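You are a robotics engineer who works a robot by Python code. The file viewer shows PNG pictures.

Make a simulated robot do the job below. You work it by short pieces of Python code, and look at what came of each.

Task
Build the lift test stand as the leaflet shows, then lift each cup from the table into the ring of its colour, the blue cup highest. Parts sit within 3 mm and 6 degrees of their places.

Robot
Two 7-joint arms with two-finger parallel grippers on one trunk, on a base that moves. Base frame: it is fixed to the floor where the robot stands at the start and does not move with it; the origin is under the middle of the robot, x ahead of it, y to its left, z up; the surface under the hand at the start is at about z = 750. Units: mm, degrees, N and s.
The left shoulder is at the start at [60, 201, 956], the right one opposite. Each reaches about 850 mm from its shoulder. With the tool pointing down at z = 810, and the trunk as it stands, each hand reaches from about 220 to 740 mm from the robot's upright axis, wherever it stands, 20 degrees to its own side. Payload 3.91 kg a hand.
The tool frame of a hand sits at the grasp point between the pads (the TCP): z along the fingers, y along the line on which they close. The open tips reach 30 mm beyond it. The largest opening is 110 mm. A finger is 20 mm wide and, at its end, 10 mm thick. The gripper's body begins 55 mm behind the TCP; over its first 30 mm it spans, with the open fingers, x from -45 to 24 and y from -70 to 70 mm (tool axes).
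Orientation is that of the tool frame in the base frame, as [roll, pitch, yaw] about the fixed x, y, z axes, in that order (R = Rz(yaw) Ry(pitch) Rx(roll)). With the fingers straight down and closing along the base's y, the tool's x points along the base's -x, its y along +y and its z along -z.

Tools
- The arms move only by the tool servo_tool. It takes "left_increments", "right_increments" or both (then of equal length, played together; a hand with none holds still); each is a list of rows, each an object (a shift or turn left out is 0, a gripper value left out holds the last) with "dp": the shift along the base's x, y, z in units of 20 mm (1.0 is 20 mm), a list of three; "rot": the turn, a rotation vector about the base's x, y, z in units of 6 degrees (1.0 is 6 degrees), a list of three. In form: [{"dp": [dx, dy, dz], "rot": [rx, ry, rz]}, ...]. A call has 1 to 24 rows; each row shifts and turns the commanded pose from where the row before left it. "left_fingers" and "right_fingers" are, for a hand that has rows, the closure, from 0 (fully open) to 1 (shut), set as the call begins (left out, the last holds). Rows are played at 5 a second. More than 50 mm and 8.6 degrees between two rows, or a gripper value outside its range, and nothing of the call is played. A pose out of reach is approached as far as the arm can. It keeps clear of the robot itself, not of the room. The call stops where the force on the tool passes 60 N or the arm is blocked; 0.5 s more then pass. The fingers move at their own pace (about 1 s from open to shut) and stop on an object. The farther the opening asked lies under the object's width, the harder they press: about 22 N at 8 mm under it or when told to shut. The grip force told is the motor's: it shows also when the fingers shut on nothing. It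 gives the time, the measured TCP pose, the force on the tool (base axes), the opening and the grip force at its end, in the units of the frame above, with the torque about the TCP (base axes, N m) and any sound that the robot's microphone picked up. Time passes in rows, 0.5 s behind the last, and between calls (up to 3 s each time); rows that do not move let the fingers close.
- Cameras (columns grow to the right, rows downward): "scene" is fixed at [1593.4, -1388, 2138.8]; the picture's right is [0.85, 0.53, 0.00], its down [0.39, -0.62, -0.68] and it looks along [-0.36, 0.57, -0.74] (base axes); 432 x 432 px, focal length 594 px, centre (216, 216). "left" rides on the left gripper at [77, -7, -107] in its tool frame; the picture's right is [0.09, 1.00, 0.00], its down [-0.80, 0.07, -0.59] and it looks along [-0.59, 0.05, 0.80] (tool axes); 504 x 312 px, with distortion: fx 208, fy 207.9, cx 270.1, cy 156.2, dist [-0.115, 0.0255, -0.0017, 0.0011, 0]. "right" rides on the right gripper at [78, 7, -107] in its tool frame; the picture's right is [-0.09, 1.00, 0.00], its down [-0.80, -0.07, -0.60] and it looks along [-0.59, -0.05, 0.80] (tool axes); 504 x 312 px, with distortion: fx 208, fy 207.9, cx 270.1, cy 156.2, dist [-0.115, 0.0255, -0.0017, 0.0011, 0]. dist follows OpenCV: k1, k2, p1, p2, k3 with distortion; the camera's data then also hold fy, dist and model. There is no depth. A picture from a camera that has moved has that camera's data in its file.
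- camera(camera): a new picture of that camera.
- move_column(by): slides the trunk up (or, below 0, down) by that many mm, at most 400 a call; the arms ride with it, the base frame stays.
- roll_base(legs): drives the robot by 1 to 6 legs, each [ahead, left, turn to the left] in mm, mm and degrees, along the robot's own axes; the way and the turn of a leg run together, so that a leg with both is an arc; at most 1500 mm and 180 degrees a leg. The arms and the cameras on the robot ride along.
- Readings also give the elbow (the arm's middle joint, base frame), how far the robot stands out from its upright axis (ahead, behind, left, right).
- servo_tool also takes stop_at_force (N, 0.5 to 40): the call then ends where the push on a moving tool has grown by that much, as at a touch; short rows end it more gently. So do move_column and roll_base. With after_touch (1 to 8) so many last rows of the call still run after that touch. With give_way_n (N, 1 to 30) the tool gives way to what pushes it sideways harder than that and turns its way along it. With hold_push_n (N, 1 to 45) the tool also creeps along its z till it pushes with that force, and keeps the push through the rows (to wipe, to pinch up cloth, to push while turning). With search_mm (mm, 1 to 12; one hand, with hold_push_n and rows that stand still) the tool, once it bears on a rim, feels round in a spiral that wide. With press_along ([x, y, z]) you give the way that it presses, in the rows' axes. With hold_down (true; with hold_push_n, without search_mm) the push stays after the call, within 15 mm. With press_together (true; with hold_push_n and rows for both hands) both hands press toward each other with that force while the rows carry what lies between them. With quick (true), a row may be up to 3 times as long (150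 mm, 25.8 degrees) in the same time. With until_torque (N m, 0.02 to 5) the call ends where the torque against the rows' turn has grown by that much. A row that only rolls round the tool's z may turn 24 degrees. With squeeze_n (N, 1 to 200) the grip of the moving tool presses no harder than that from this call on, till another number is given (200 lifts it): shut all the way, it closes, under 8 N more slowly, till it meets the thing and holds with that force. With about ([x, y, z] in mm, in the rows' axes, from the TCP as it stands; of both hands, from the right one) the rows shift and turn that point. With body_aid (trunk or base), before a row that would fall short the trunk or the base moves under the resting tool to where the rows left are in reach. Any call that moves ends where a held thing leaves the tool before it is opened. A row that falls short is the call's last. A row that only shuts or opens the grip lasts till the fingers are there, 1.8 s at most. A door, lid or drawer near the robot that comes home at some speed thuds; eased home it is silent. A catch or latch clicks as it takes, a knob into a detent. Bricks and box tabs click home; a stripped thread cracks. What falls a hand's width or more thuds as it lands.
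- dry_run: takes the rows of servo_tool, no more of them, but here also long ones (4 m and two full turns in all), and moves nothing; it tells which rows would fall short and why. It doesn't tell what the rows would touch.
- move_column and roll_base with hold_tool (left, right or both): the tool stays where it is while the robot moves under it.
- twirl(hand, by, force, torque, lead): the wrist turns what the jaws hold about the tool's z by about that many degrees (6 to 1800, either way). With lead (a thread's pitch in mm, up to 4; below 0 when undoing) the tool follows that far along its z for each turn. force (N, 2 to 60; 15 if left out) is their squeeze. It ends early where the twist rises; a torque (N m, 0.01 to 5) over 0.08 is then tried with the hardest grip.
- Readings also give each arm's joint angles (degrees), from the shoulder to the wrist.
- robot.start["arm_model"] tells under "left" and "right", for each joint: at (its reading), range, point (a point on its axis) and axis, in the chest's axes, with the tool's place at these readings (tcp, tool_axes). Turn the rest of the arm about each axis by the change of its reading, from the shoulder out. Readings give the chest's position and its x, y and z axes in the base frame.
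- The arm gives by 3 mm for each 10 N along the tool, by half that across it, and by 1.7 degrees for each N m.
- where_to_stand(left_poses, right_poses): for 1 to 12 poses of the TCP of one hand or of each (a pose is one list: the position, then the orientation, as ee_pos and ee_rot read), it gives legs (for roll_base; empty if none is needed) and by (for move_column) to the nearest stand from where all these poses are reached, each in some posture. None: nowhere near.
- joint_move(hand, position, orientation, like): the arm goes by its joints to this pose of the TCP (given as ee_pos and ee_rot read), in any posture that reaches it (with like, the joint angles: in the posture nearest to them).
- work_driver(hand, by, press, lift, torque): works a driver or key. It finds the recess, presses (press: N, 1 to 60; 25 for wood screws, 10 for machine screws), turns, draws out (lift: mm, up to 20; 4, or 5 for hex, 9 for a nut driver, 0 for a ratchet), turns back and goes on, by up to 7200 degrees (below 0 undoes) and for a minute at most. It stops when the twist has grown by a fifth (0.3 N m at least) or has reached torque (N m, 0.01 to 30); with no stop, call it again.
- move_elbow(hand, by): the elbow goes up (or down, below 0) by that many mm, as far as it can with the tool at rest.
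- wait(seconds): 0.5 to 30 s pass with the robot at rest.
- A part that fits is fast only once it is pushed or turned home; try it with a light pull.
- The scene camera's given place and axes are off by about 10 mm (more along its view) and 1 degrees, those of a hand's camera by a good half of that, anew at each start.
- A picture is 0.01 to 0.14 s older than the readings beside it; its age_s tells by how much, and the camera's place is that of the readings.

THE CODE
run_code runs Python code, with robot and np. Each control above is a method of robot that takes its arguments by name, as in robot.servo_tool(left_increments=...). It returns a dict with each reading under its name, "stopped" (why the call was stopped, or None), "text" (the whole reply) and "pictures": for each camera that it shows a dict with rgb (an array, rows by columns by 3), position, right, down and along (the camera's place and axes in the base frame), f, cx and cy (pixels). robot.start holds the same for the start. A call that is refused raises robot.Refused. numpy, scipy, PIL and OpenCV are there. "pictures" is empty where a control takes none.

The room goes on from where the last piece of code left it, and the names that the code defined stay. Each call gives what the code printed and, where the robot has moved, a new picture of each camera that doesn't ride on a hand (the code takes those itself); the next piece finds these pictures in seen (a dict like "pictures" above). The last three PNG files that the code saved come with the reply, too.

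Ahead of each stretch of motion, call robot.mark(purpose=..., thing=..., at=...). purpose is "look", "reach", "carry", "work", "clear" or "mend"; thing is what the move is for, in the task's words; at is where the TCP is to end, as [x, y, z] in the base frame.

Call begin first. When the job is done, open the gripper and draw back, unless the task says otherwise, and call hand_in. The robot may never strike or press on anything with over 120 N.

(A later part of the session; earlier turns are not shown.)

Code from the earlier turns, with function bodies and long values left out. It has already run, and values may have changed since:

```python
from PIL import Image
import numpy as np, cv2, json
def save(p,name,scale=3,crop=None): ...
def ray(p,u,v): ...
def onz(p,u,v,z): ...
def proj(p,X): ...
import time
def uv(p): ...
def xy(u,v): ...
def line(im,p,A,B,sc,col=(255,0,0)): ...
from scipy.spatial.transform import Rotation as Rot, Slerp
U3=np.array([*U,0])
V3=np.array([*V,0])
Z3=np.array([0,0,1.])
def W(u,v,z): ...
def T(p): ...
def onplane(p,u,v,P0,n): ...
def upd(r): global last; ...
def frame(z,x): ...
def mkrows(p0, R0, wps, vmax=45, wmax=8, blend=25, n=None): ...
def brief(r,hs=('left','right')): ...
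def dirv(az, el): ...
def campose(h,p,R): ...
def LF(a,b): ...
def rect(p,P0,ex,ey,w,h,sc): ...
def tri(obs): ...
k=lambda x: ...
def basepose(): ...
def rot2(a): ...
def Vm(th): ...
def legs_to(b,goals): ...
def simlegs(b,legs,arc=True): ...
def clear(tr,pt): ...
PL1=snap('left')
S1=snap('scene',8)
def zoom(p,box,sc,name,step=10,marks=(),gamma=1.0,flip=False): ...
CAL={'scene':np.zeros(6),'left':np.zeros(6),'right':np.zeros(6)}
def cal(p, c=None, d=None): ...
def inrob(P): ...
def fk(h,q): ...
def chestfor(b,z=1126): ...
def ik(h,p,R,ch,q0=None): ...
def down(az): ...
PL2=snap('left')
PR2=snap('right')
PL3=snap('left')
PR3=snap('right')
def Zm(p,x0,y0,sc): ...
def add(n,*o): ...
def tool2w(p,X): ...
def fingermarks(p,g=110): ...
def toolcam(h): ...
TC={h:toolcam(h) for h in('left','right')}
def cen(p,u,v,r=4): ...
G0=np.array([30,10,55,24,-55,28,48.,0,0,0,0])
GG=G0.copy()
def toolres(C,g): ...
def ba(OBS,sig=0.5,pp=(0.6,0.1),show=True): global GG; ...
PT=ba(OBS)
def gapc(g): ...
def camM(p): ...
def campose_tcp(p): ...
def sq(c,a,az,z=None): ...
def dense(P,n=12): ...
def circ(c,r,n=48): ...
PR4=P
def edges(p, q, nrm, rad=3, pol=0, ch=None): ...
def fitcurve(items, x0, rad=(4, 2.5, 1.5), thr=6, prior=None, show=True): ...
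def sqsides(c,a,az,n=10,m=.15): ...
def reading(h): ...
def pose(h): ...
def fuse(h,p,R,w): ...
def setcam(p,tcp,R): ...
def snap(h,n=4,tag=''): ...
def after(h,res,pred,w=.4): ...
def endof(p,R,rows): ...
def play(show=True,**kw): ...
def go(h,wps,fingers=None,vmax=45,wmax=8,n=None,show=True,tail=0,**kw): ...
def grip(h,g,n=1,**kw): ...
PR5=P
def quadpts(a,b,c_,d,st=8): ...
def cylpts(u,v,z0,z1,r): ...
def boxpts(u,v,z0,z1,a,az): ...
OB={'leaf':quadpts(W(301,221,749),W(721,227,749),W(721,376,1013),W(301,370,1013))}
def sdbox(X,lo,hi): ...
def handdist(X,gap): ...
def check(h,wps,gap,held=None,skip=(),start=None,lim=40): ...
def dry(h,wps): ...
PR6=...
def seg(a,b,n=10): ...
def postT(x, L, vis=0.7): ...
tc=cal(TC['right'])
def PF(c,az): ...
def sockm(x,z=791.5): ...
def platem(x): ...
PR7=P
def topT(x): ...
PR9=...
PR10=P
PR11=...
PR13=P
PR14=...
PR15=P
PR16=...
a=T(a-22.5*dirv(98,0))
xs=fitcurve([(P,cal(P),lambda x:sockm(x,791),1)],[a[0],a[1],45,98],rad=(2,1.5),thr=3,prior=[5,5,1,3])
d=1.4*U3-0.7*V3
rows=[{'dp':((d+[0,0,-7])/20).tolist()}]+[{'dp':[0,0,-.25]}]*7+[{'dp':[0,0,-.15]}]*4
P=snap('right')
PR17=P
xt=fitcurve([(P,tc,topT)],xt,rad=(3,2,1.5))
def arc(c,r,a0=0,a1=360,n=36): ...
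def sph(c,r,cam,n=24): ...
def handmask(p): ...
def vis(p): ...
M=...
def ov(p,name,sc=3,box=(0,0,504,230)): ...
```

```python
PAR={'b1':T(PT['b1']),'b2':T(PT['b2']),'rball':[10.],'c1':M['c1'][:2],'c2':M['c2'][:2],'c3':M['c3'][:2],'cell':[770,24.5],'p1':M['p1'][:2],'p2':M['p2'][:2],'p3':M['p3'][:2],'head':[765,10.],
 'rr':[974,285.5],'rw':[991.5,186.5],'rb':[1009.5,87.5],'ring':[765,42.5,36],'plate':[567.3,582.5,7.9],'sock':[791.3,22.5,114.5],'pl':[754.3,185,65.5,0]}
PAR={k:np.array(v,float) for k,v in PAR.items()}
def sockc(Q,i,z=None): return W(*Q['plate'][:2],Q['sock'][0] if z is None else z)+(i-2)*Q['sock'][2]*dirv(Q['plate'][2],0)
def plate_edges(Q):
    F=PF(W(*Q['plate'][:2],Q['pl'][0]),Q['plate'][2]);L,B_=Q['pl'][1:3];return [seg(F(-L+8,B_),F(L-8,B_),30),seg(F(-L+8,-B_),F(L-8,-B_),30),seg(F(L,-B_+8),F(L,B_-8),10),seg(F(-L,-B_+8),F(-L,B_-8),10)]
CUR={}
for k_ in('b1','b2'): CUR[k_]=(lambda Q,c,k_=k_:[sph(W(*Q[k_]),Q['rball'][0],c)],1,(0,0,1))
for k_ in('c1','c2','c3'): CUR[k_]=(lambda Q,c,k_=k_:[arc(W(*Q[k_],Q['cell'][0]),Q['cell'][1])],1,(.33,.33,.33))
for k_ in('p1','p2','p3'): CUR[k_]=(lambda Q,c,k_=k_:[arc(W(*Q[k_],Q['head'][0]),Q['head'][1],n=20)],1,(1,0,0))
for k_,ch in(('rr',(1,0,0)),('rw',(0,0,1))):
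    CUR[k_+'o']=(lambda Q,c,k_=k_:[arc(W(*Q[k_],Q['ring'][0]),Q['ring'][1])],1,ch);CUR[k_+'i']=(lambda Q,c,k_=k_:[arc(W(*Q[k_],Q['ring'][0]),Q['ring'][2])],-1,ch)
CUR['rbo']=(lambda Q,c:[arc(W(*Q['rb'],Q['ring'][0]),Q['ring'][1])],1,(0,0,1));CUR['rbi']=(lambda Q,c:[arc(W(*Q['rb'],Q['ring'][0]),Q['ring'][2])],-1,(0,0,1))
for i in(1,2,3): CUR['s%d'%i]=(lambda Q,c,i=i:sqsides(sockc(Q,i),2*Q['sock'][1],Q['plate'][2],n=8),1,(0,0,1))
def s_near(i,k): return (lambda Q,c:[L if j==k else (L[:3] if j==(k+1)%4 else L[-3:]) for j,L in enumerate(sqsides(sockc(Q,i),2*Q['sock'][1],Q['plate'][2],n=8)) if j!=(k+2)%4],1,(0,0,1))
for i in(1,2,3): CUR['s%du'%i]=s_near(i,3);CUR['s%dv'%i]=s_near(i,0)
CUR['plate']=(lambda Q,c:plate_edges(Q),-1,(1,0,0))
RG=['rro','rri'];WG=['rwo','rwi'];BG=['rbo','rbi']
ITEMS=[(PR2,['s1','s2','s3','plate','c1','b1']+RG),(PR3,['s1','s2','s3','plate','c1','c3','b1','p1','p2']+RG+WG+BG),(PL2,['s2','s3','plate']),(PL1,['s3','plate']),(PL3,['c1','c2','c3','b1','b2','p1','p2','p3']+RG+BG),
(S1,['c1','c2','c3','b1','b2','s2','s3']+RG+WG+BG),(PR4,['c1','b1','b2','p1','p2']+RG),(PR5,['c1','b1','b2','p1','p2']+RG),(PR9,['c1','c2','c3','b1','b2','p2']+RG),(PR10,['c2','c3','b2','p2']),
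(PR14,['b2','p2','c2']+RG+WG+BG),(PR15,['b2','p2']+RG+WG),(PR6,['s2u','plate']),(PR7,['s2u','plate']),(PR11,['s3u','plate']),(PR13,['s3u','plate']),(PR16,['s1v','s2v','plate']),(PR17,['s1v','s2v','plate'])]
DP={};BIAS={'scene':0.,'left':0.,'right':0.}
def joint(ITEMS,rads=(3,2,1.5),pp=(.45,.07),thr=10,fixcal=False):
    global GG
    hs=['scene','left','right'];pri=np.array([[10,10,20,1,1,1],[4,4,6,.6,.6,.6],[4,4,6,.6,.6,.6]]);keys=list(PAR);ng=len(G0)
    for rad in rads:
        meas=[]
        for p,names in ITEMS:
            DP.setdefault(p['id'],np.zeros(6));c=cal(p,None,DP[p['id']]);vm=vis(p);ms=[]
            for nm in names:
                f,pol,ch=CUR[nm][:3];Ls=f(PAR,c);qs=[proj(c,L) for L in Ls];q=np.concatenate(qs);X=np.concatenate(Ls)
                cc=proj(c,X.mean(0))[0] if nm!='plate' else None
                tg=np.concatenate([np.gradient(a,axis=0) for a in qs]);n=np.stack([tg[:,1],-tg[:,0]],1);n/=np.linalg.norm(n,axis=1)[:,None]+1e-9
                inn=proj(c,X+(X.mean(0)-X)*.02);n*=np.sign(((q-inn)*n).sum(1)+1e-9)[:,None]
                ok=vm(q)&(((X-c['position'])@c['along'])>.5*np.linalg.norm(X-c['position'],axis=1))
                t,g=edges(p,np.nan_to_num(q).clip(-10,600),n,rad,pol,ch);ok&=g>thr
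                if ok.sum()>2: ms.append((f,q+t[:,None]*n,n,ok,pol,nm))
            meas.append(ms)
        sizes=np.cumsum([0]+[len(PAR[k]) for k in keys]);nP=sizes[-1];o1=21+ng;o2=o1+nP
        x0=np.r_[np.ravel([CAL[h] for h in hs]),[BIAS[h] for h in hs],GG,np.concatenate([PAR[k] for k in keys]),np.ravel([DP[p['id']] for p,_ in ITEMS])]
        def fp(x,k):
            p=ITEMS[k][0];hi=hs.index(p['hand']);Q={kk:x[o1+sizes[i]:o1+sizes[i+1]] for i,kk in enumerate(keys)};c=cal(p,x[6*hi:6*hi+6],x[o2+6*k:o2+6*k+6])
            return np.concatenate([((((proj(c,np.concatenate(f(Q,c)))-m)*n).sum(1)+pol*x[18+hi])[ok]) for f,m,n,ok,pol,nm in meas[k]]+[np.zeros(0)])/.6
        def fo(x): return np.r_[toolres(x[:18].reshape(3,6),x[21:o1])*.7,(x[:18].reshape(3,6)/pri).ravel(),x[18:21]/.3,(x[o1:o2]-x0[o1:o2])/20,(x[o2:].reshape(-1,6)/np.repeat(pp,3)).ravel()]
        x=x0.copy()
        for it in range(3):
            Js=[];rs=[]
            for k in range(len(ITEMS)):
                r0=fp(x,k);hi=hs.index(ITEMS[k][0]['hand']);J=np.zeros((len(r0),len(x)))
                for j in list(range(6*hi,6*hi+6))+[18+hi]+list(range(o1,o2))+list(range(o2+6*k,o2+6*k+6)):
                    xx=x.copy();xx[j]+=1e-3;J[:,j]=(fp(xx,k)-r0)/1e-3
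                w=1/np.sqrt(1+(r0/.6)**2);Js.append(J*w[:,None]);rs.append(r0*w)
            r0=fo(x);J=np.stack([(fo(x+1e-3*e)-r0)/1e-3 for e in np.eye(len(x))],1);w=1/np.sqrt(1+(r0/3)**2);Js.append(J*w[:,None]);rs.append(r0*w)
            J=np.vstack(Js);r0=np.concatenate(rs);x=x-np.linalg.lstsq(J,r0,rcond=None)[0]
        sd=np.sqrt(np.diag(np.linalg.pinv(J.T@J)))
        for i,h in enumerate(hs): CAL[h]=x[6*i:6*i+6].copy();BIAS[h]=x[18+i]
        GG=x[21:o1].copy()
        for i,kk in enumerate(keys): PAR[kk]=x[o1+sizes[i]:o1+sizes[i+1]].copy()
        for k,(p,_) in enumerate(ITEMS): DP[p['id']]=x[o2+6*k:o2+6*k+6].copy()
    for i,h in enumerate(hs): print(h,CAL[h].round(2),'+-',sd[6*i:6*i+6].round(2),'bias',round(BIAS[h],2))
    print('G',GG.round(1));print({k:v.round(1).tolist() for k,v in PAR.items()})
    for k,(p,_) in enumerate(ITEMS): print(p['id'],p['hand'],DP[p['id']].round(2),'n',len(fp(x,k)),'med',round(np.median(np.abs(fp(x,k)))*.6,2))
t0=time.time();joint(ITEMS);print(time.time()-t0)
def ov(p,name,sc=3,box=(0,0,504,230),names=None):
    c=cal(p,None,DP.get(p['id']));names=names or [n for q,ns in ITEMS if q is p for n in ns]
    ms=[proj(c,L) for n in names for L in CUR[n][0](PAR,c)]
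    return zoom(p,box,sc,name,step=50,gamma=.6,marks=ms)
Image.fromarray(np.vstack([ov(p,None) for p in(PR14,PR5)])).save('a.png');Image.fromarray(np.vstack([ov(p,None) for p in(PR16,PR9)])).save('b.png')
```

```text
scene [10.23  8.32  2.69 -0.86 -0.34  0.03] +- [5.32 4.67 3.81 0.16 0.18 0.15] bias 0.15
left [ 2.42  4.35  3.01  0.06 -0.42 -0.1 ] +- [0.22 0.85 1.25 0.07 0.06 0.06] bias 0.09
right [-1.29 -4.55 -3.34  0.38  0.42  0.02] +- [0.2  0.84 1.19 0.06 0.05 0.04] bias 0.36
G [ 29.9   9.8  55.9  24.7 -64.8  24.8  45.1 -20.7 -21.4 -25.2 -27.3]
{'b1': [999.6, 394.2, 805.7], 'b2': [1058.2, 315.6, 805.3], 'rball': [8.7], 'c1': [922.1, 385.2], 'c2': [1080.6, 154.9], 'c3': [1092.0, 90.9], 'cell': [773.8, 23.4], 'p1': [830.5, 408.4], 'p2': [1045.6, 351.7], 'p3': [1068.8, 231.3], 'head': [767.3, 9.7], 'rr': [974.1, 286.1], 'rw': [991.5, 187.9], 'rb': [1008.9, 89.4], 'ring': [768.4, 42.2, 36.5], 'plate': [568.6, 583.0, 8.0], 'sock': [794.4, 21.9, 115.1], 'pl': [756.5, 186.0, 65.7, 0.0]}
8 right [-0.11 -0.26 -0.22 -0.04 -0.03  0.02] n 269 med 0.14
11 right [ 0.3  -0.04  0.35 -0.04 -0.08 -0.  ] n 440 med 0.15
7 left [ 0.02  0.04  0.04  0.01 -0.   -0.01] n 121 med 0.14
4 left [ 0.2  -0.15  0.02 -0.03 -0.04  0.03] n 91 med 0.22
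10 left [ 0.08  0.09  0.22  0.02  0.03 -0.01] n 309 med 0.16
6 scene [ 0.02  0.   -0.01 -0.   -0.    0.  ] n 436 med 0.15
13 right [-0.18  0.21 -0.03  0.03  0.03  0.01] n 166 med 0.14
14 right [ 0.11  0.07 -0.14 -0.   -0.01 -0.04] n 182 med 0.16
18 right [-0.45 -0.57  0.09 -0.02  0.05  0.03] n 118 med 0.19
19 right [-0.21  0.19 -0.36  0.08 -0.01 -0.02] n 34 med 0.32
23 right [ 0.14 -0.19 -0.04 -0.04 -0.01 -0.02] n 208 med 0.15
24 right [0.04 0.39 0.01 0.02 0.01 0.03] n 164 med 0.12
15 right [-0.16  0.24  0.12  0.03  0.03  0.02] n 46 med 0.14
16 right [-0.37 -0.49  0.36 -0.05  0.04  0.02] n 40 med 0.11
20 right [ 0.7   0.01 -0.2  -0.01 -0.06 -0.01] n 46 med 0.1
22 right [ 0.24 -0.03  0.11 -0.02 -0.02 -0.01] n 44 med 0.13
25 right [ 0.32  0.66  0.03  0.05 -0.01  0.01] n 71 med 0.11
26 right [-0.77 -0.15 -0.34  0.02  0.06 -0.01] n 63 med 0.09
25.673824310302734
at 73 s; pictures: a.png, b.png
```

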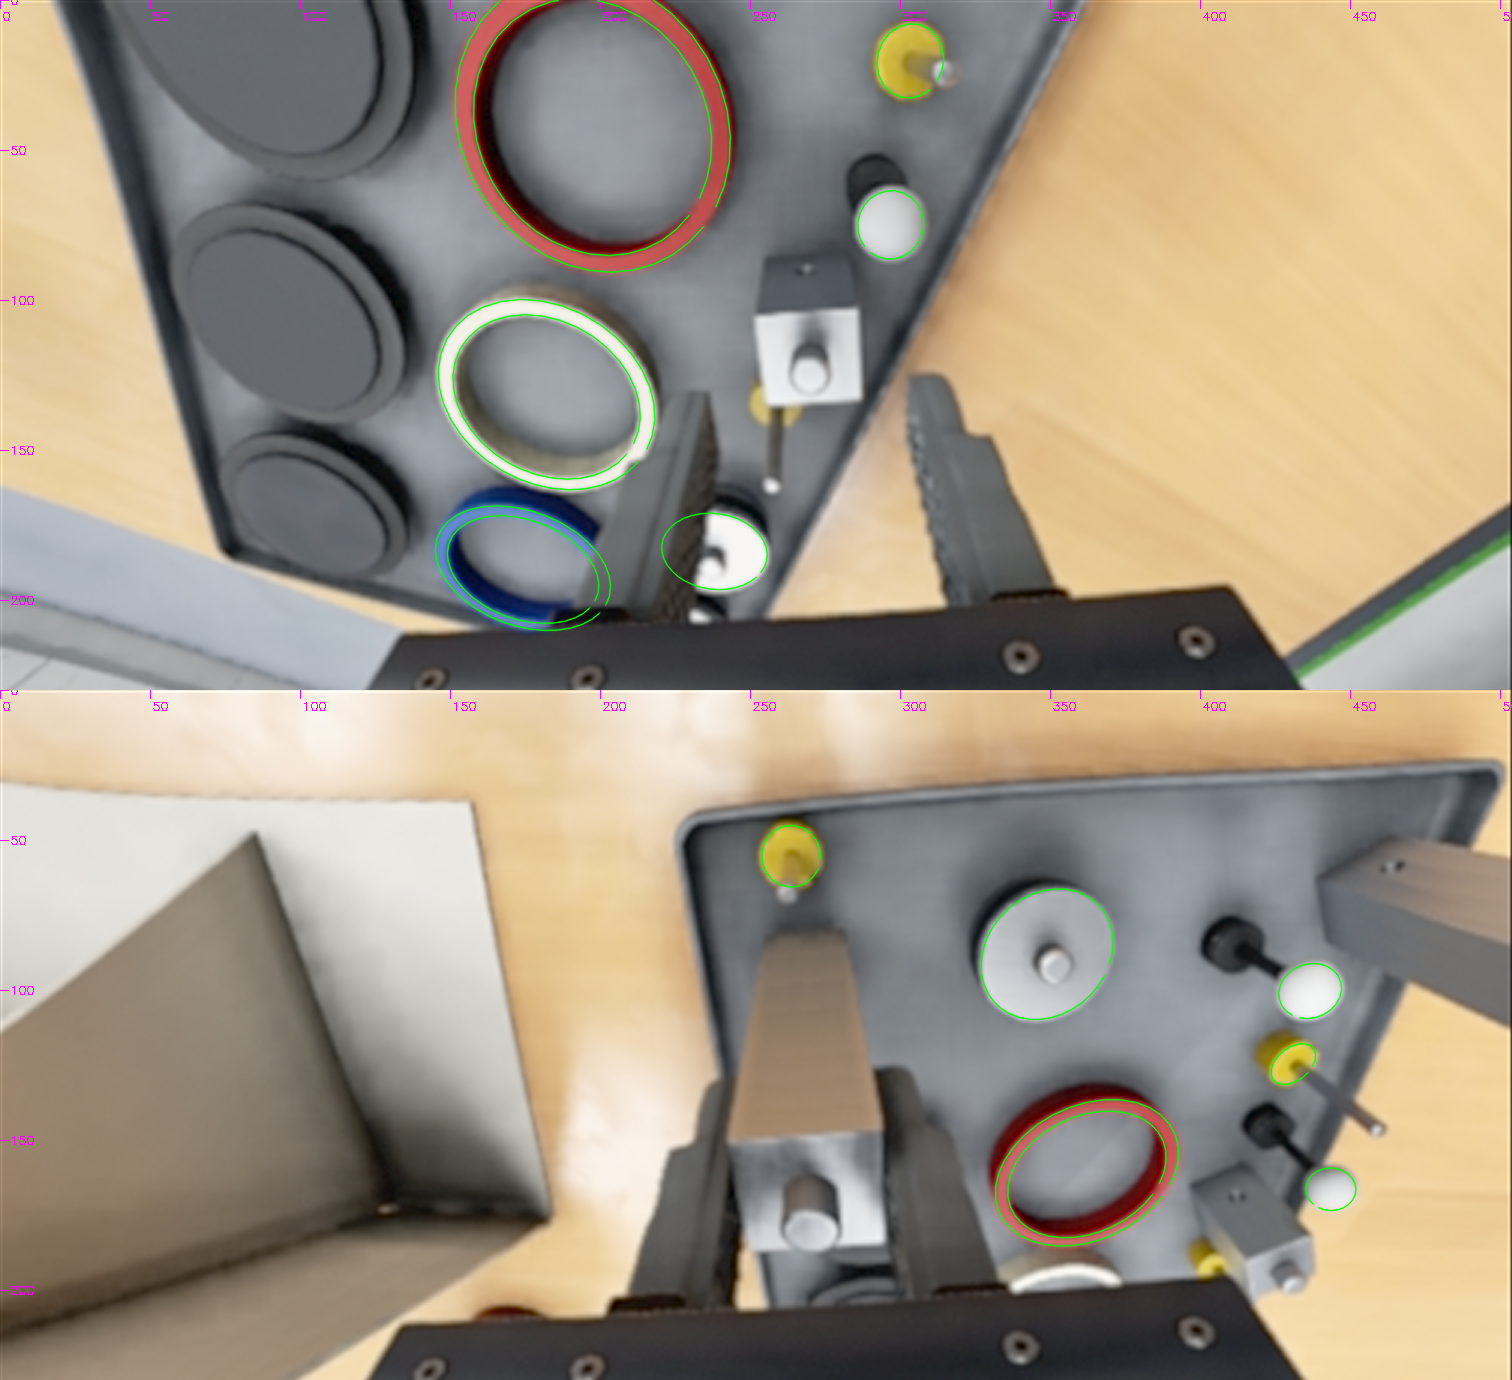

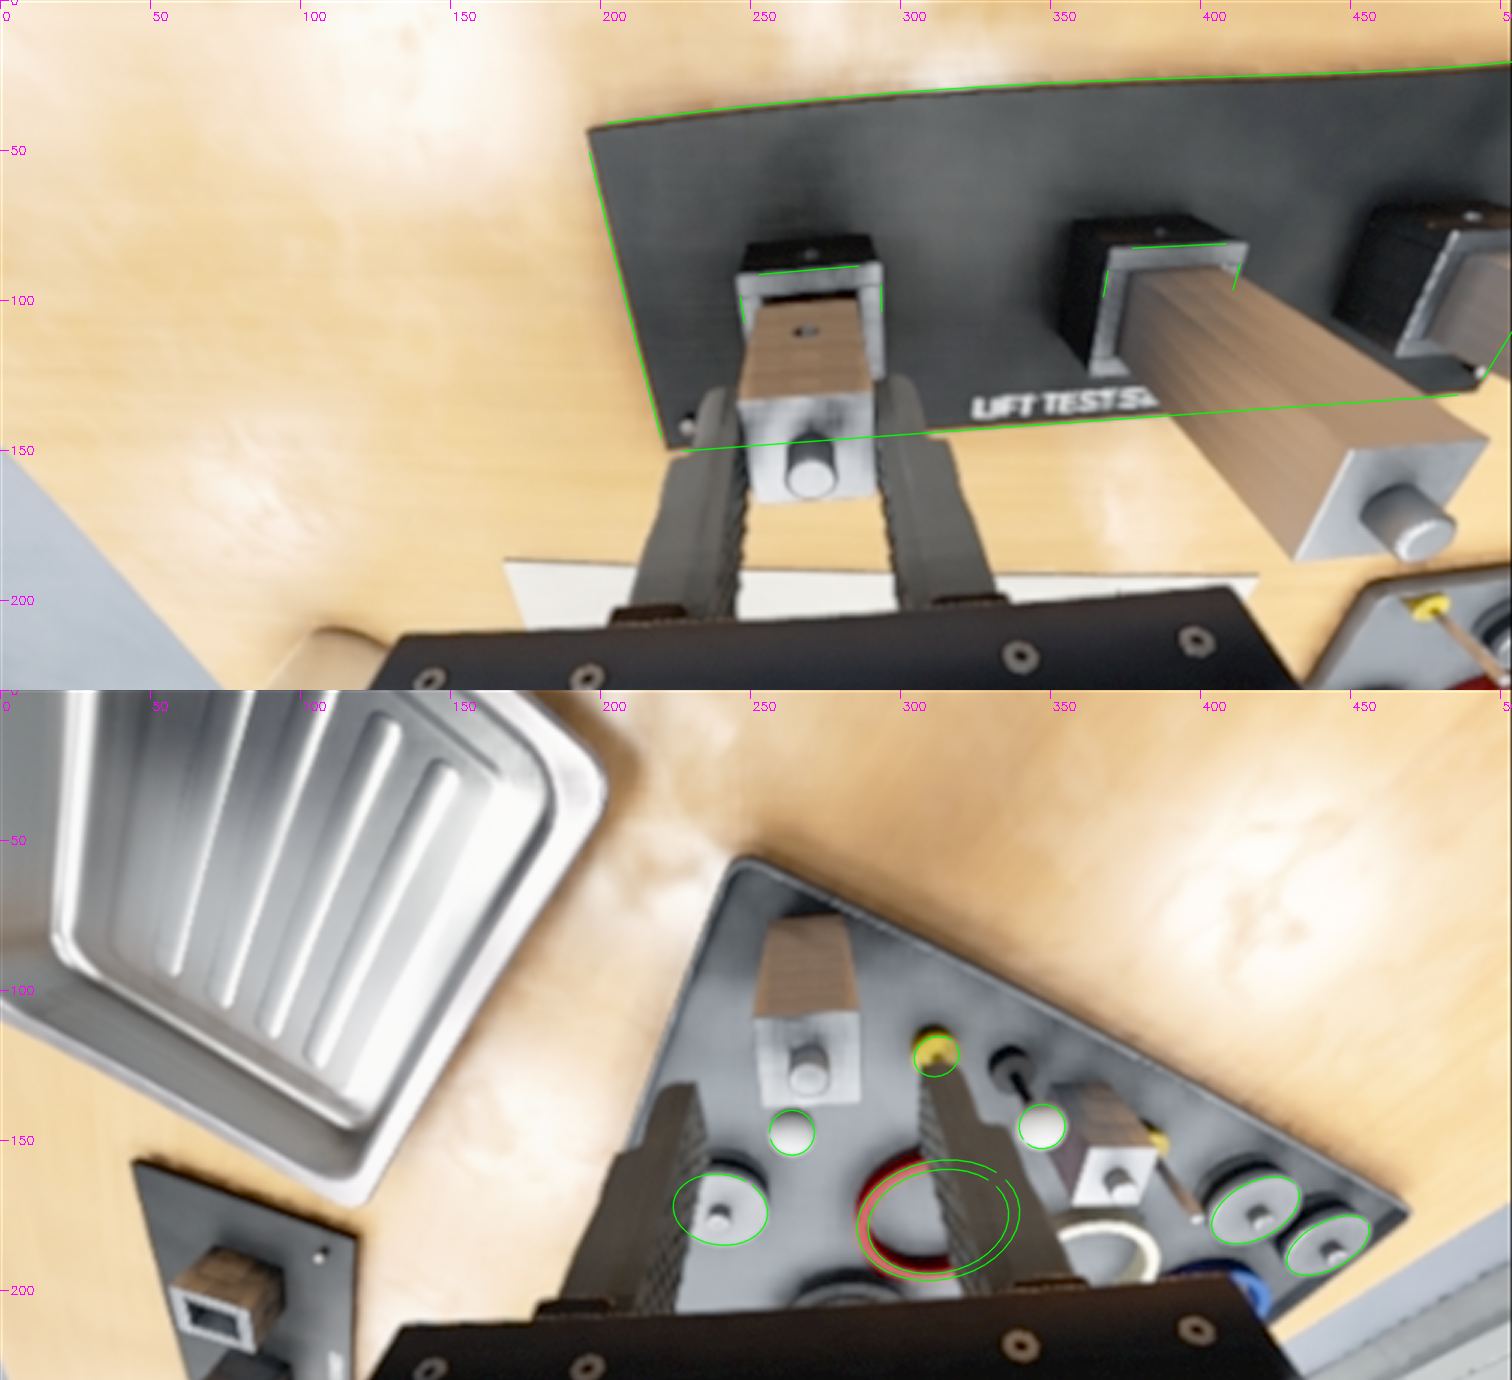

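```python
tc=cal(TC['right']);tl=cal(TC['left'])
def cP(p): return cal(p,None,DP.get(p['id']))
AZ=PAR['plate'][2];EL=dirv(AZ,0);EN=dirv(AZ+90,0)
SC={i:sockc(PAR,i) for i in(1,2,3)};print({i:T(c_).round(1) for i,c_ in SC.items()})
print('tip',T(tri([(cP(PR5),458.5,146),(cP(PR4),423,120),(cP(PR10),334.3,178.7),(cP(PR15),334.6,29.5),(cP(PL3),183.9,76.1)])[0]))
print('post hole',T(onplane(cP(PR16),268,110.5,tool2w(PR16,[13.7,0,0]),EN)),T(onplane(cP(PR16),268,132,tool2w(PR16,[13.7,0,0]),EN)),T(onplane(cP(PR16),268,100.7,tool2w(PR16,[13.7,0,0]),EN)))
print('sock hole',T(onplane(cP(PR17),267,102.5,SC[1]+22*EN,EN)),T(onplane(cP(PR17),267,94,SC[1]+22*EN,EN)),T(onplane(cP(PR17),267,110.3,SC[1]+22*EN,EN)))
for i,top in((1,814.5),(2,894.5),(3,854.5)):
    q=T(SC[i]);OB['s%d'%i]=boxpts(q[0],q[1],757,794.5,44,AZ);OB['post%d'%i]=np.r_[boxpts(q[0],q[1],794,top,30,AZ),cylpts(q[0],q[1],top,top+9,5)]
for k_ in('T','Mp'): OB.pop(k_,None)
for k_ in('p1','p2','p3'): q=PAR[k_];OB[k_]=np.r_[cylpts(q[0],q[1],752,767,10),cylpts(q[0],q[1],767,817,3)]
OB['leaf']=OB['leaf']+[0,0,2]
def boxsurf(lo,hi,st=14):
    g=np.stack(np.meshgrid(*[np.linspace(a,b,max(2,int((b-a)/st)+2)) for a,b in zip(lo,hi)]),-1).reshape(-1,3);return g[((g==lo)|(g==hi)).any(1)]
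def handpts(gap):
    g=gap/2;t=np.linspace(0,6.28,16)
    return np.concatenate([boxsurf([-10,g,-55],[10,g+12,30],8),boxsurf([-10,-g-12,-55],[10,-g,30],8),boxsurf([-26,-72,-125],[26,72,-55]),boxsurf([-45,-25,-110],[0,25,-55]),boxsurf([64,-22,-140],[108,22,-96])]+[np.stack([58*np.cos(t),58*np.sin(t),0*t+z],1) for z in np.linspace(-260,-130,8)])
def rows2(wl,wr,vmax=45,wmax=8.4,n=None):
    n=n or max(len(mkrows(*pose(h),w,vmax,wmax)) for h,w in(('left',wl),('right',wr)))
    return mkrows(*pose('left'),wl,vmax,wmax,n=n),mkrows(*pose('right'),wr,vmax,wmax,n=n)
def handgap(rl,rr,gl=30,gr=40,sl=None,sr=None):
    a,b=sl or pose('left'),sr or pose('right');H=handpts(gl);out=[]
    for x_,y_ in zip(rl,rr):
        a=endof(*a,[x_]);b=endof(*b,[y_]);X=b[1].inv().apply(a[0]+a[1].apply(H)-b[0]);out.append(round(min(v.min() for v in handdist(X,gr).values())))
    return out
def play2(rl,rr,lf=None,rf=None,**kw):
    for i in range(0,len(rl),24):
        a=dict(left_increments=rl[i:i+24],right_increments=rr[i:i+24])
        if lf is not None: a['left_fingers']=gapc(lf)
        if rf is not None: a['right_fingers']=gapc(rf)
        res=play(**a,**kw)
        if res['stopped']: break
    return res
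def pinR(az,al): # right-hand pose for a level pin pointing to az, tool leaning back by al
    d=dirv(az,0);a=np.radians(al);return frame(-Z3*np.cos(a)+d*np.sin(a),-d)
HEADT=np.array([-4.5,0,22.]);TH=-10;HC=W(905,450,925)
def rpose(head,az,al,back=0): R=pinR(az,al);return head-R.apply(HEADT+[0,0,back]),R
RLH=frame(-dirv(TH,0),dirv(TH+90,0))
for i,al in((1,5),(2,7),(3,7)):
    hole=SC[i]-22*EN;hole[2]=777
    a=rpose(hole-62*EN,AZ+90,al);b=rpose(hole-(7.5 if i==1 else 27)*EN,AZ+90,al)
    check('right',[b],20,start=a,lim=35);print(ik('right',*a,chestfor(basepose()),[50,40,0,100,0,30,120])[0].round())
print(ik('left',HC+67.5*dirv(TH,0),RLH,chestfor(basepose())))
print(ik('right',*rpose(HC,TH,6),chestfor(basepose())))
```

```text
{1: array([454.7, 567. , 794.4]), 2: array([568.6, 583. , 794.4]), 3: array([682.6, 599. , 794.4])}
tip [1045.6987383   351.81897366  816.90273854]
post hole [450.82492936 579.8052575  820.62731708] [450.87861254 579.81280621 856.91096069] [450.78893125 579.80019559 798.40043517]
sock hole [451.60146944 588.76023032 778.68139118] [451.46178478 588.74058843 759.23283763] [451.70761472 588.77515603 793.63560502]
clearance {('s1', 'fing'): (2, [460.0, 531.0, 799.0]), ('post1', 'fing'): (9, [460.0, 531.0, 799.0]), ('leaf', 'wrist'): (28, [467.0, 477.0, 799.0]), ('post2', 'body'): (28, [460.0, 531.0, 799.0]), ('leaf', 'cam'): (33, [467.0, 477.0, 799.0]), ('post1', 'body'): (33, [460.0, 531.0, 799.0])}
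[ 47.  58. -13.  60.  -7.  48. 124.]
clearance {('post2', 'body'): (3, [576.0, 527.0, 798.0]), ('rib1', 'cam'): (18, [581.0, 493.0, 798.0]), ('s2', 'fing'): (21, [576.0, 527.0, 798.0]), ('post2', 'fing'): (29, [576.0, 527.0, 798.0]), ('post2', 'wrist'): (32, [576.0, 527.0, 798.0]), ('leaf', 'wrist'): (34, [581.0, 493.0, 798.0])}
[ 34.  51. -18.  87. -10.  34. 136.]
clearance {('post3', 'body'): (5, [690.0, 543.0, 798.0]), ('s3', 'fing'): (21, [690.0, 543.0, 798.0]), ('post3', 'fing'): (29, [690.0, 543.0, 798.0])}
[ 18.  50. -25. 106.  -6.  21. 145.]
(array([-12.73958835,  78.16626237,  -5.97328477,  90.49672336,
        88.28696312,  76.15438555, -74.52061585]), np.float64(0.002176494991198529))
(array([  8.84461401,  30.2460479 ,   7.50900759, 116.97747415,
       -31.7167893 ,  35.67461902, -56.397541  ]), np.float64(0.0009387076947685118))
at 73 s; pictures: none, as the robot has not moved
```

```python
ZH=779.
p0,R0=pose('right');pp=PAR['p2']
wr=[(p0+[0,0,55],R0),(W(480,520,935),down(102)),(W(700,500,985),down(135)),rpose(HC,TH,6,back=65)]
wl=[(W(1100,370,960),down(90)),(W(pp[0],pp[1],872),down(90))]
check('right',wr,40);check('left',wl,26)
rl,rr=rows2(wl,wr);print(len(rl),handgap(rl,rr))
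t=robot.dry_run(left_increments=rl,right_increments=rr)['text'];print(t)
if t.startswith('every'):
    robot.mark(purpose='clear',thing='short post',at=(p0+[0,0,55]).tolist())
    grip('right',42,show=False)
    rl,rr=rows2(wl,wr)
    robot.mark(purpose='reach',thing='first pin',at=W(pp[0],pp[1],827).tolist())
    play2(rl,rr,lf=26)
    P=snap('left');PL4=P;c=cal(P)
    def headm(x): return [arc(W(x[0],x[1],767.3),x[2],n=24)]
    x=fitcurve([(P,c,headm,1,(1,0,0))],[pp[0],pp[1],10],rad=(4,2,1.5))
    zoom(P,(200,40,340,170),9,'a.png',gamma=.7,marks=[proj(c,headm(x)[0]),proj(c,circ(W(x[0],x[1],817),2.5))]);save(P,'b.png',2.5)
```

```text
clearance {('s1', 'fing'): (3, [456.0, 567.0, 827.0]), ('post1', 'fing'): (3, [456.0, 567.0, 827.0]), ('post2', 'body'): (26, [456.0, 567.0, 827.0]), ('post2', 'fing'): (39, [533.0, 515.0, 947.0])}
clearance {('p2', 'fing'): (27, [1046.0, 352.0, 872.0]), ('b2', 'fing'): (31, [1046.0, 352.0, 872.0]), ('b1', 'fing'): (39, [1046.0, 352.0, 872.0])}
14 [690, 657, 618, 565, 501, 442, 387, 337, 283, 232, 182, 130, 100, 83]
every row is in reach
  off [0.9 1.2 2.3]  off [-1.5  1.3 -1.1]t 77.9 stopped: None
  left [1324.0, -374.5, 874.3] [180.0, -0.1, 70.6] uvz [1046.1  353.1  874.3] F [-0.4, -0.4, 0.1] M [0.0, -0.02, 0.02] gap 26.3 g 0.1 
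    q [-27.6, 68.5, -0.3, 76.6, -24.2, 47.2, 46.1] elb [1212.  514. 1294.]
  right [1209.7, -228.4, 1010.0] [180.0, 5.6, 150.4] uvz [ 889.8  453.1 1010. ] F [-1.0, -0.1, 0.3] M [0.0, 0.01, 0.0] gap 42.3 g 0.1 
    q [19.8, 21.5, 24.0, 115.4, -31.5, 48.9, -55.5] elb [ 756.  678. 1408.]
  | left joints allow a turn about the tool's z of: [240.0, -170.0]
  | right joints allow a turn about the tool's z of: [310.0, -140.0]
  | stops so far: 1
fit [1046.01  351.68    9.97] n [22] med 0.12
at 78 s; pictures: scene, a.png, b.png
```

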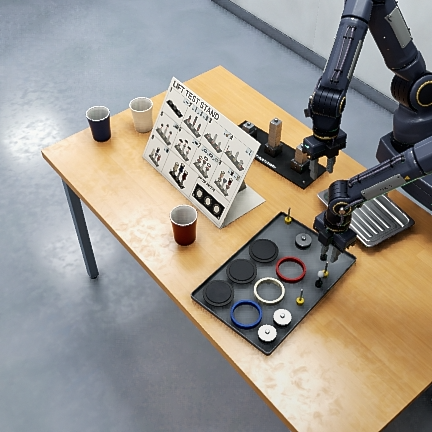

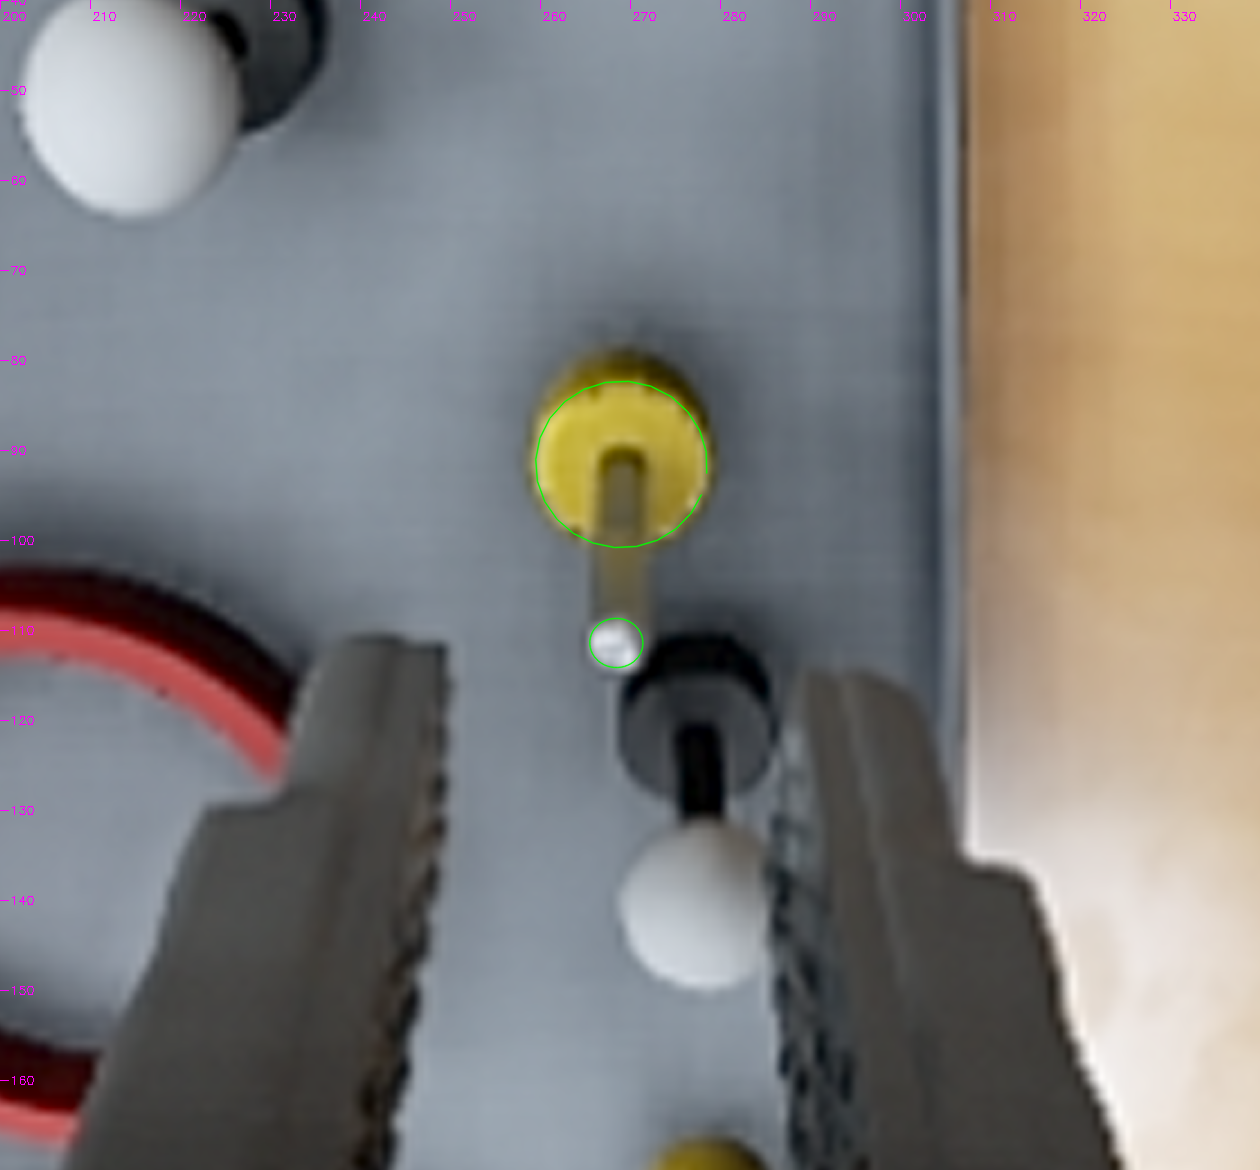

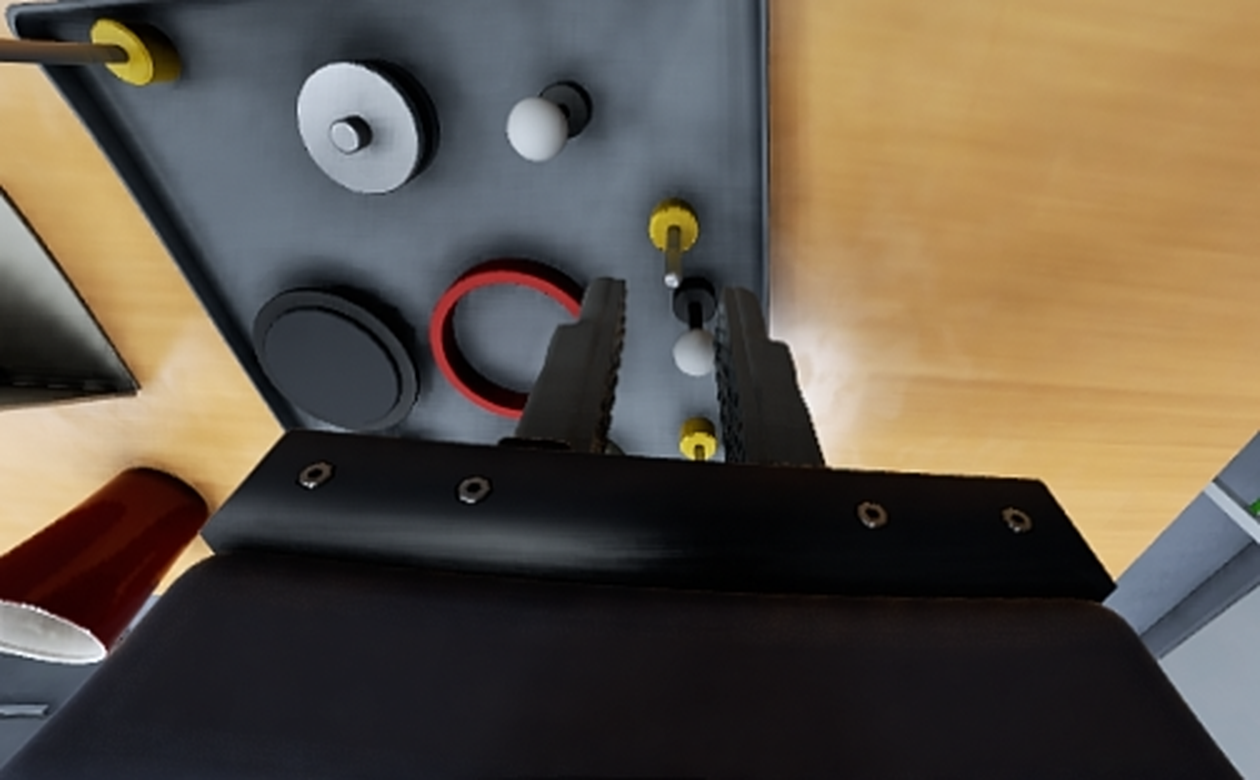

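```python
go('left',[(W(x[0],x[1],826),down(90))],vmax=25,fingers=gapc(18))
r_=grip('left',0)
assert 2<r_['left_finger_gap']<8
PL5=snap('left');del OB['p2']
p0,R0=pose('left');LH=HC+68.5*dirv(TH,0)
Rm=Slerp([0,1],Rot.concatenate([R0,RLH]))
wl=[(p0+[0,0,78],R0),(W(1025,400,925),Rm(.55)),(LH,RLH)]
check('left',wl,6,held=([-10,-10,10],[10,10,76]))
rl=mkrows(p0,R0,wl,45,8.4);print(handgap(rl,[{}]*len(rl),6,42))
if dry('left',wl):
    robot.mark(purpose='carry',thing='first pin',at=LH.tolist())
    go('left',wl,wmax=8.4)
    PL6=snap('left');P=snap('right');PR18=P
    def cyl(c0,d,r,t): 
        e=np.cross(d,[0.3,.5,.8]);e/=np.linalg.norm(e);f=np.cross(d,e);a=np.linspace(0,2*np.pi,33);return c0+d*t+r*(np.outer(np.cos(a),e)+np.outer(np.sin(a),f))
    def pinmarks(c,hc,d): return [proj(c,cyl(hc,d,10,t)) for t in(-7.5,7.5)]+[proj(c,cyl(hc,d,2.8,57.5)),proj(c,seg(hc,hc+57.5*d,5))]
    lp,lR=pose('left');hc=lp+lR.apply([0,0,66.5]);d=lR.apply([0,0,-1])
    Image.fromarray(np.hstack([zoom(PL5,(220,60,320,170),7,None,gamma=.7,marks=pinmarks(tl,np.array([0,0,66.5]),-Z3)),zoom(PL6,(220,60,320,170),7,None,gamma=.7,marks=pinmarks(tl,np.array([0,0,66.5]),-Z3))])).save('a.png')
    zoom(P,(200,60,340,200),8,'b.png',gamma=.7,marks=pinmarks(cal(P),hc,d));save(P,'c.png',2.5)
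```

```text
off [-0.  -0.5 -0.2]t 79.1 stopped: None
  left [1323.4, -376.3, 825.8] [180.0, -0.1, 70.6] uvz [1046.1  351.2  825.8] F [0.2, 0.0, 0.2] M [0.01, 0.01, 0.01] gap 18.0 g 0.0 
    q [-26.6, 74.3, -1.4, 74.6, -24.8, 43.0, 46.2] elb [1200.  502. 1263.]
  | left joints allow a turn about the tool's z of: [240.0, -170.0]
  | stops so far: 1
  off [-0.2 -0.4 -0.1]t 79.8 stopped: None
  left [1323.2, -376.3, 825.9] [179.9, -0.2, 70.5] uvz [1045.9  351.1  825.9] F [-0.1, -0.3, -0.3] M [0.04, -0.04, -0.02] gap 4.8 g 22.0 
    q [-26.6, 74.3, -1.4, 74.5, -24.8, 43.2, 46.2] elb [1204.  498. 1262.]
  | left joints allow a turn about the tool's z of: [240.0, -170.0]
  | stops so far: 1
clearance {('b2', 'fing'): (14, [1046.0, 352.0, 826.0]), ('b2', 'held'): (15, [1046.0, 352.0, 875.0]), ('b1', 'held'): (26, [1041.0, 364.0, 909.0]), ('b1', 'fing'): (31, [1046.0, 352.0, 826.0])}
[84, 83, 77, 83, 92, 99, 103, 106, 110, 101, 90, 79, 69, 62, 59]
dry: every row is in reach
  off [-0.8 -0.5 -0.4]t 84.0 stopped: None
  left [1281.9, -270.4, 924.6] [-90.0, -0.2, 60.9] uvz [971.9 437.4 924.6] F [-0.3, -1.1, -0.5] M [0.0, -0.02, -0.01] gap 4.8 g 21.7 
    q [35.8, 104.2, 59.9, 91.6, -10.2, 33.9, -18.6] elb [1458.  525.  982.]
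  | left joints allow a turn about the tool's z of: [170.0, -240.0]
  | stops so far: 1
at 84 s; pictures: scene, a.png, b.png, c.png
```

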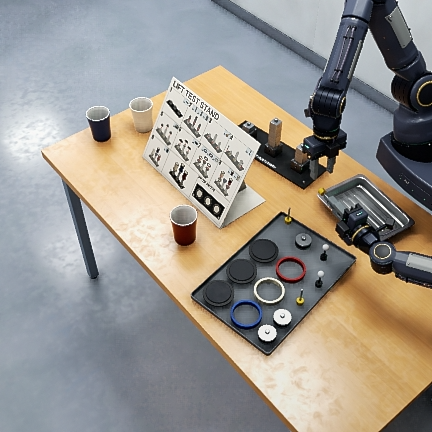

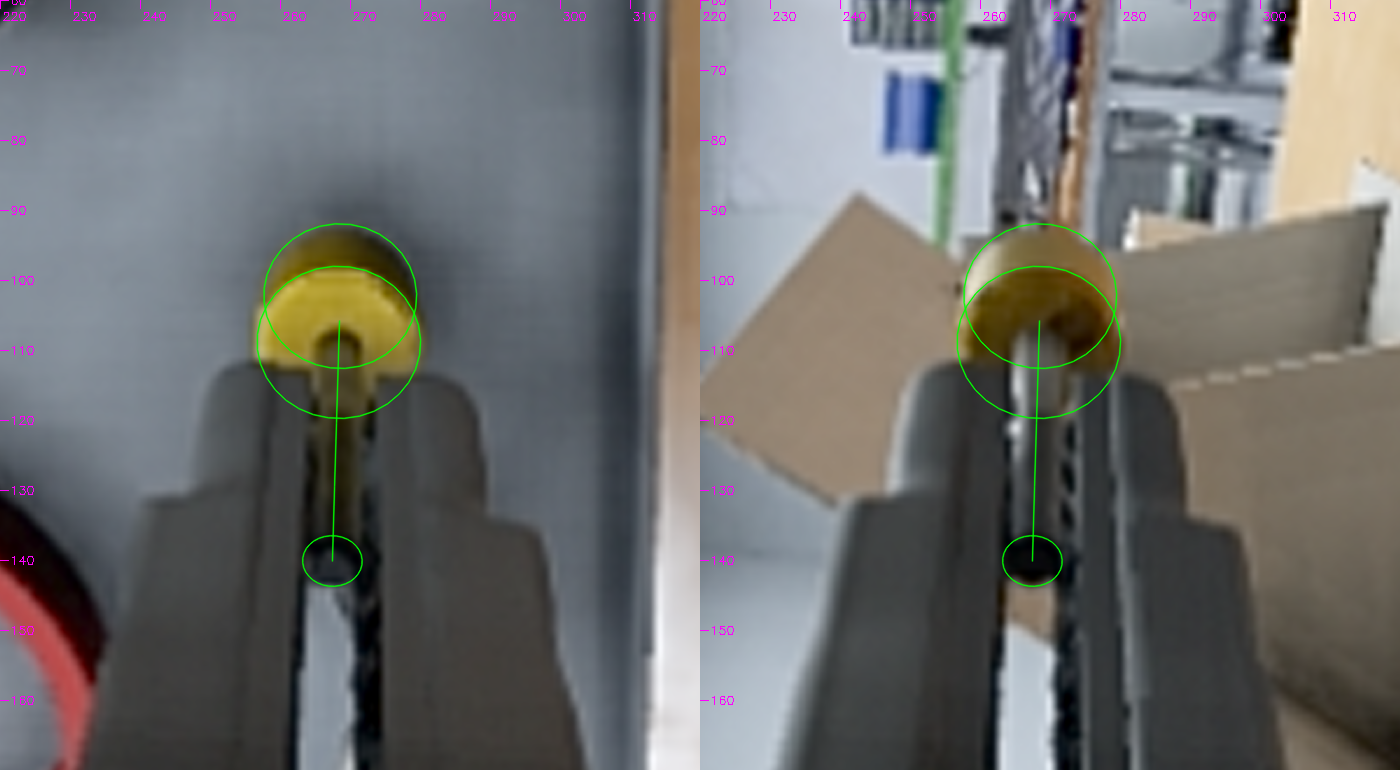

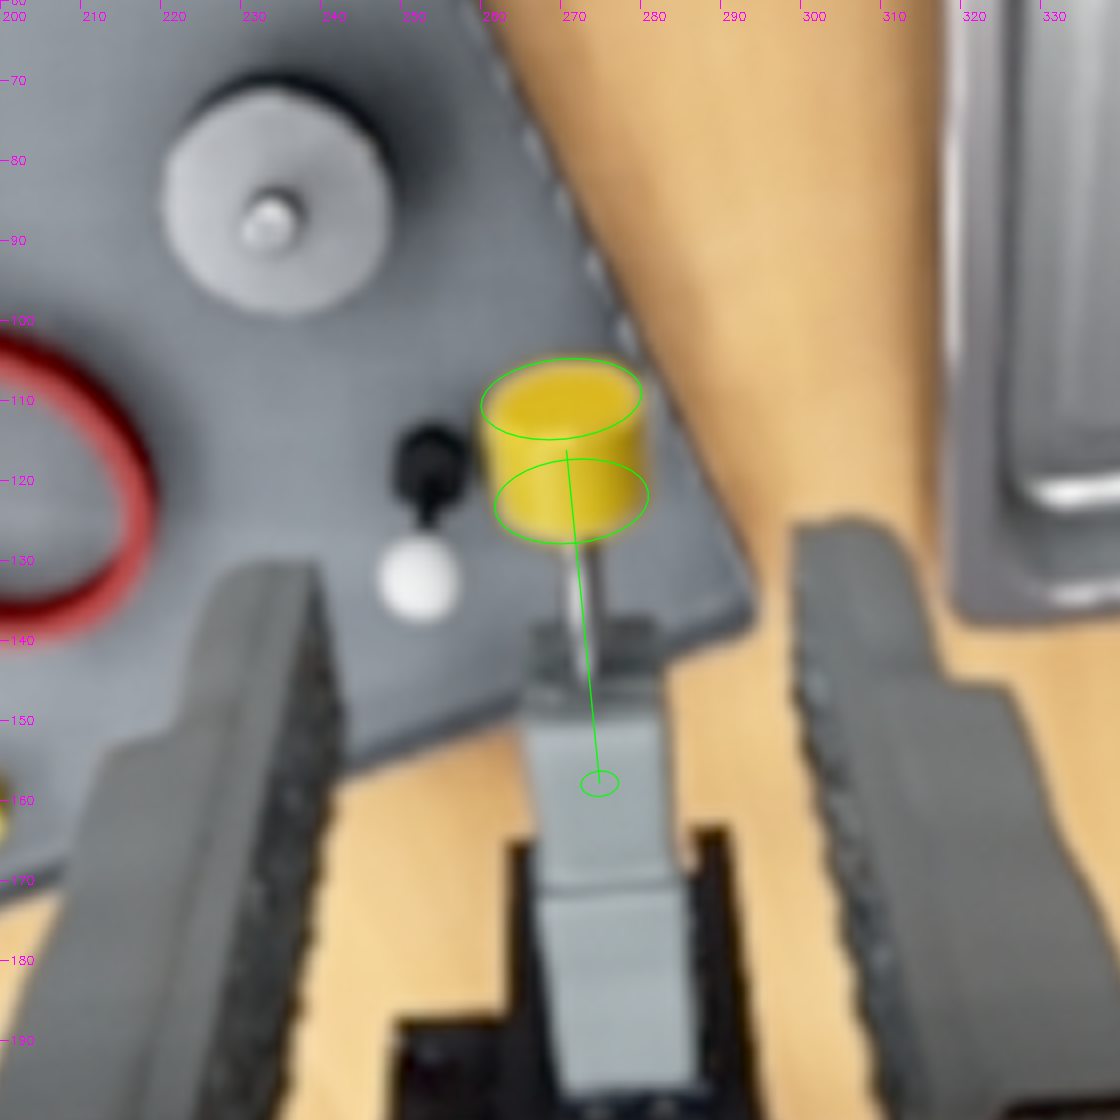

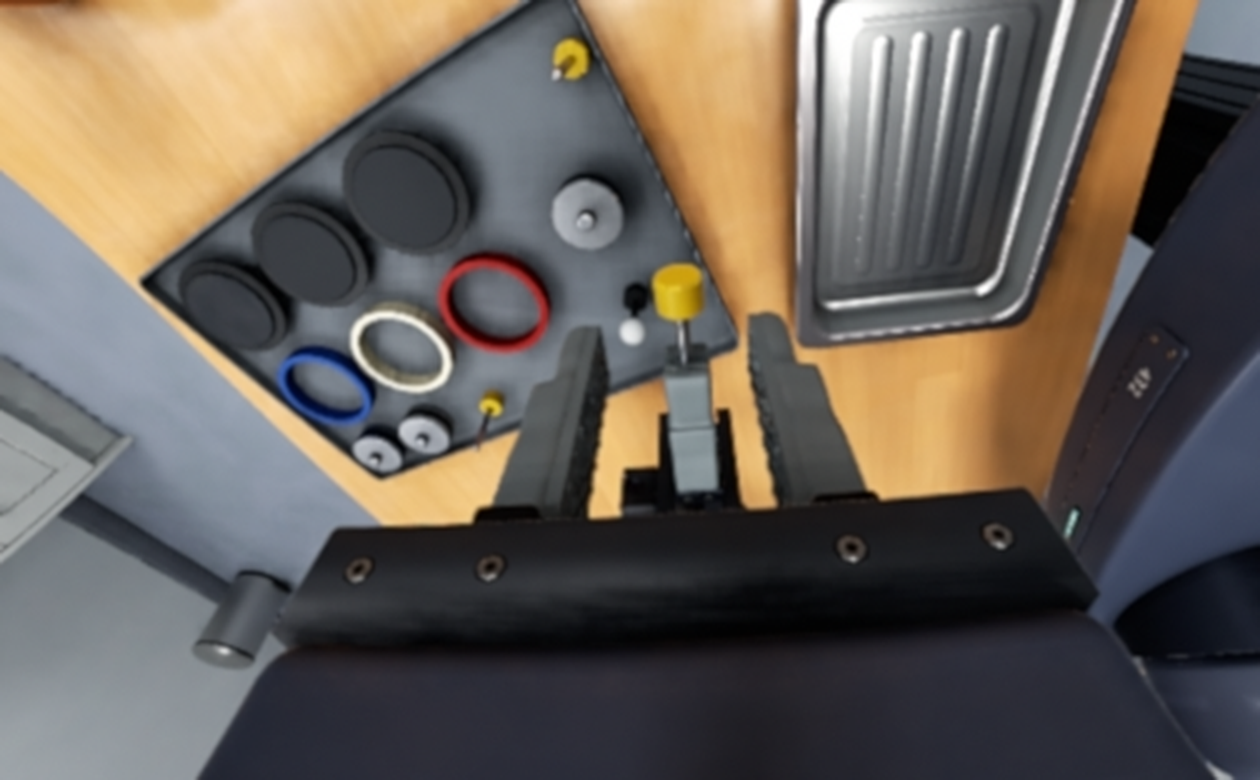

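```python
def headsil(c,hc,d,r=10,hl=7.5):
    v=hc-c['position'];e=np.cross(d,v);e/=np.linalg.norm(e);f=np.cross(e,d);f*=np.sign(f@v)  # f: away from the camera
    sg=np.sign(d@v);a=np.radians(np.linspace(-65,65,11))[:,None]
    return [hc-sg*d*hl+r*(np.cos(a)*f+np.sin(a)*e),hc+sg*d*hl+r*(-np.cos(a)*f+np.sin(a)*e),seg(hc-d*5+r*e,hc+d*5+r*e,6),seg(hc-d*5-r*e,hc+d*5-r*e,6)]
c=cal(P)
xh=fitcurve([(P,c,lambda x:headsil(c,x,d),1,(.5,.5,-1))],hc,rad=(2.5,1.5),prior=[2,2,.7]);print(xh-hc)
tp,tR=rpose(xh,TH,6)
robot.mark(purpose='reach',thing="first pin's head",at=tp.tolist())
go('right',[(tp,tR)],vmax=25,fingers=gapc(32))
P=snap('right');PR19=P;PL7=snap('left')
dT=P['R'].inv().apply(d)
xh=fitcurve([(P,tc,lambda x:headsil(tc,x,dT),1,(.5,.5,-1))],HEADT,rad=(3,2,1.5),prior=[3,3,1]);print(dT,P['R'].inv().apply(hc-P['tcp']))
zoom(P,(215,110,325,210),9,'b.png',gamma=.7,marks=pinmarks(tc,xh,dT));zoom(PL7,(180,40,400,190),6,'a.png',gamma=.7)
```

```text
fit [1227.67 -239.07  919.36] n [34] med 0.13
[ 3.10110754 -1.82344464 -5.89623806]
  off [-1.2 -1.6  0.4]t 85.4 stopped: None
  right [1220.6, -237.3, 941.2] [-179.8, 6.0, 150.5] uvz [903.1 448.3 941.2] F [0.2, 0.8, 0.0] M [0.02, 0.01, -0.03] gap 32.4 g 0.3 
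    q [16.6, 31.8, 17.8, 117.5, -40.8, 37.5, -47.8] elb [ 757.  623. 1377.]
  | right joints allow a turn about the tool's z of: [310.0, -140.0]
  | stops so far: 1
fit [-7.01  1.32 23.51] n [30] med 0.23
[-0.99448952  0.0049059   0.10472122] [-1.50513373  0.85845554 15.579796  ]
at 85 s; pictures: scene, b.png, a.png
```

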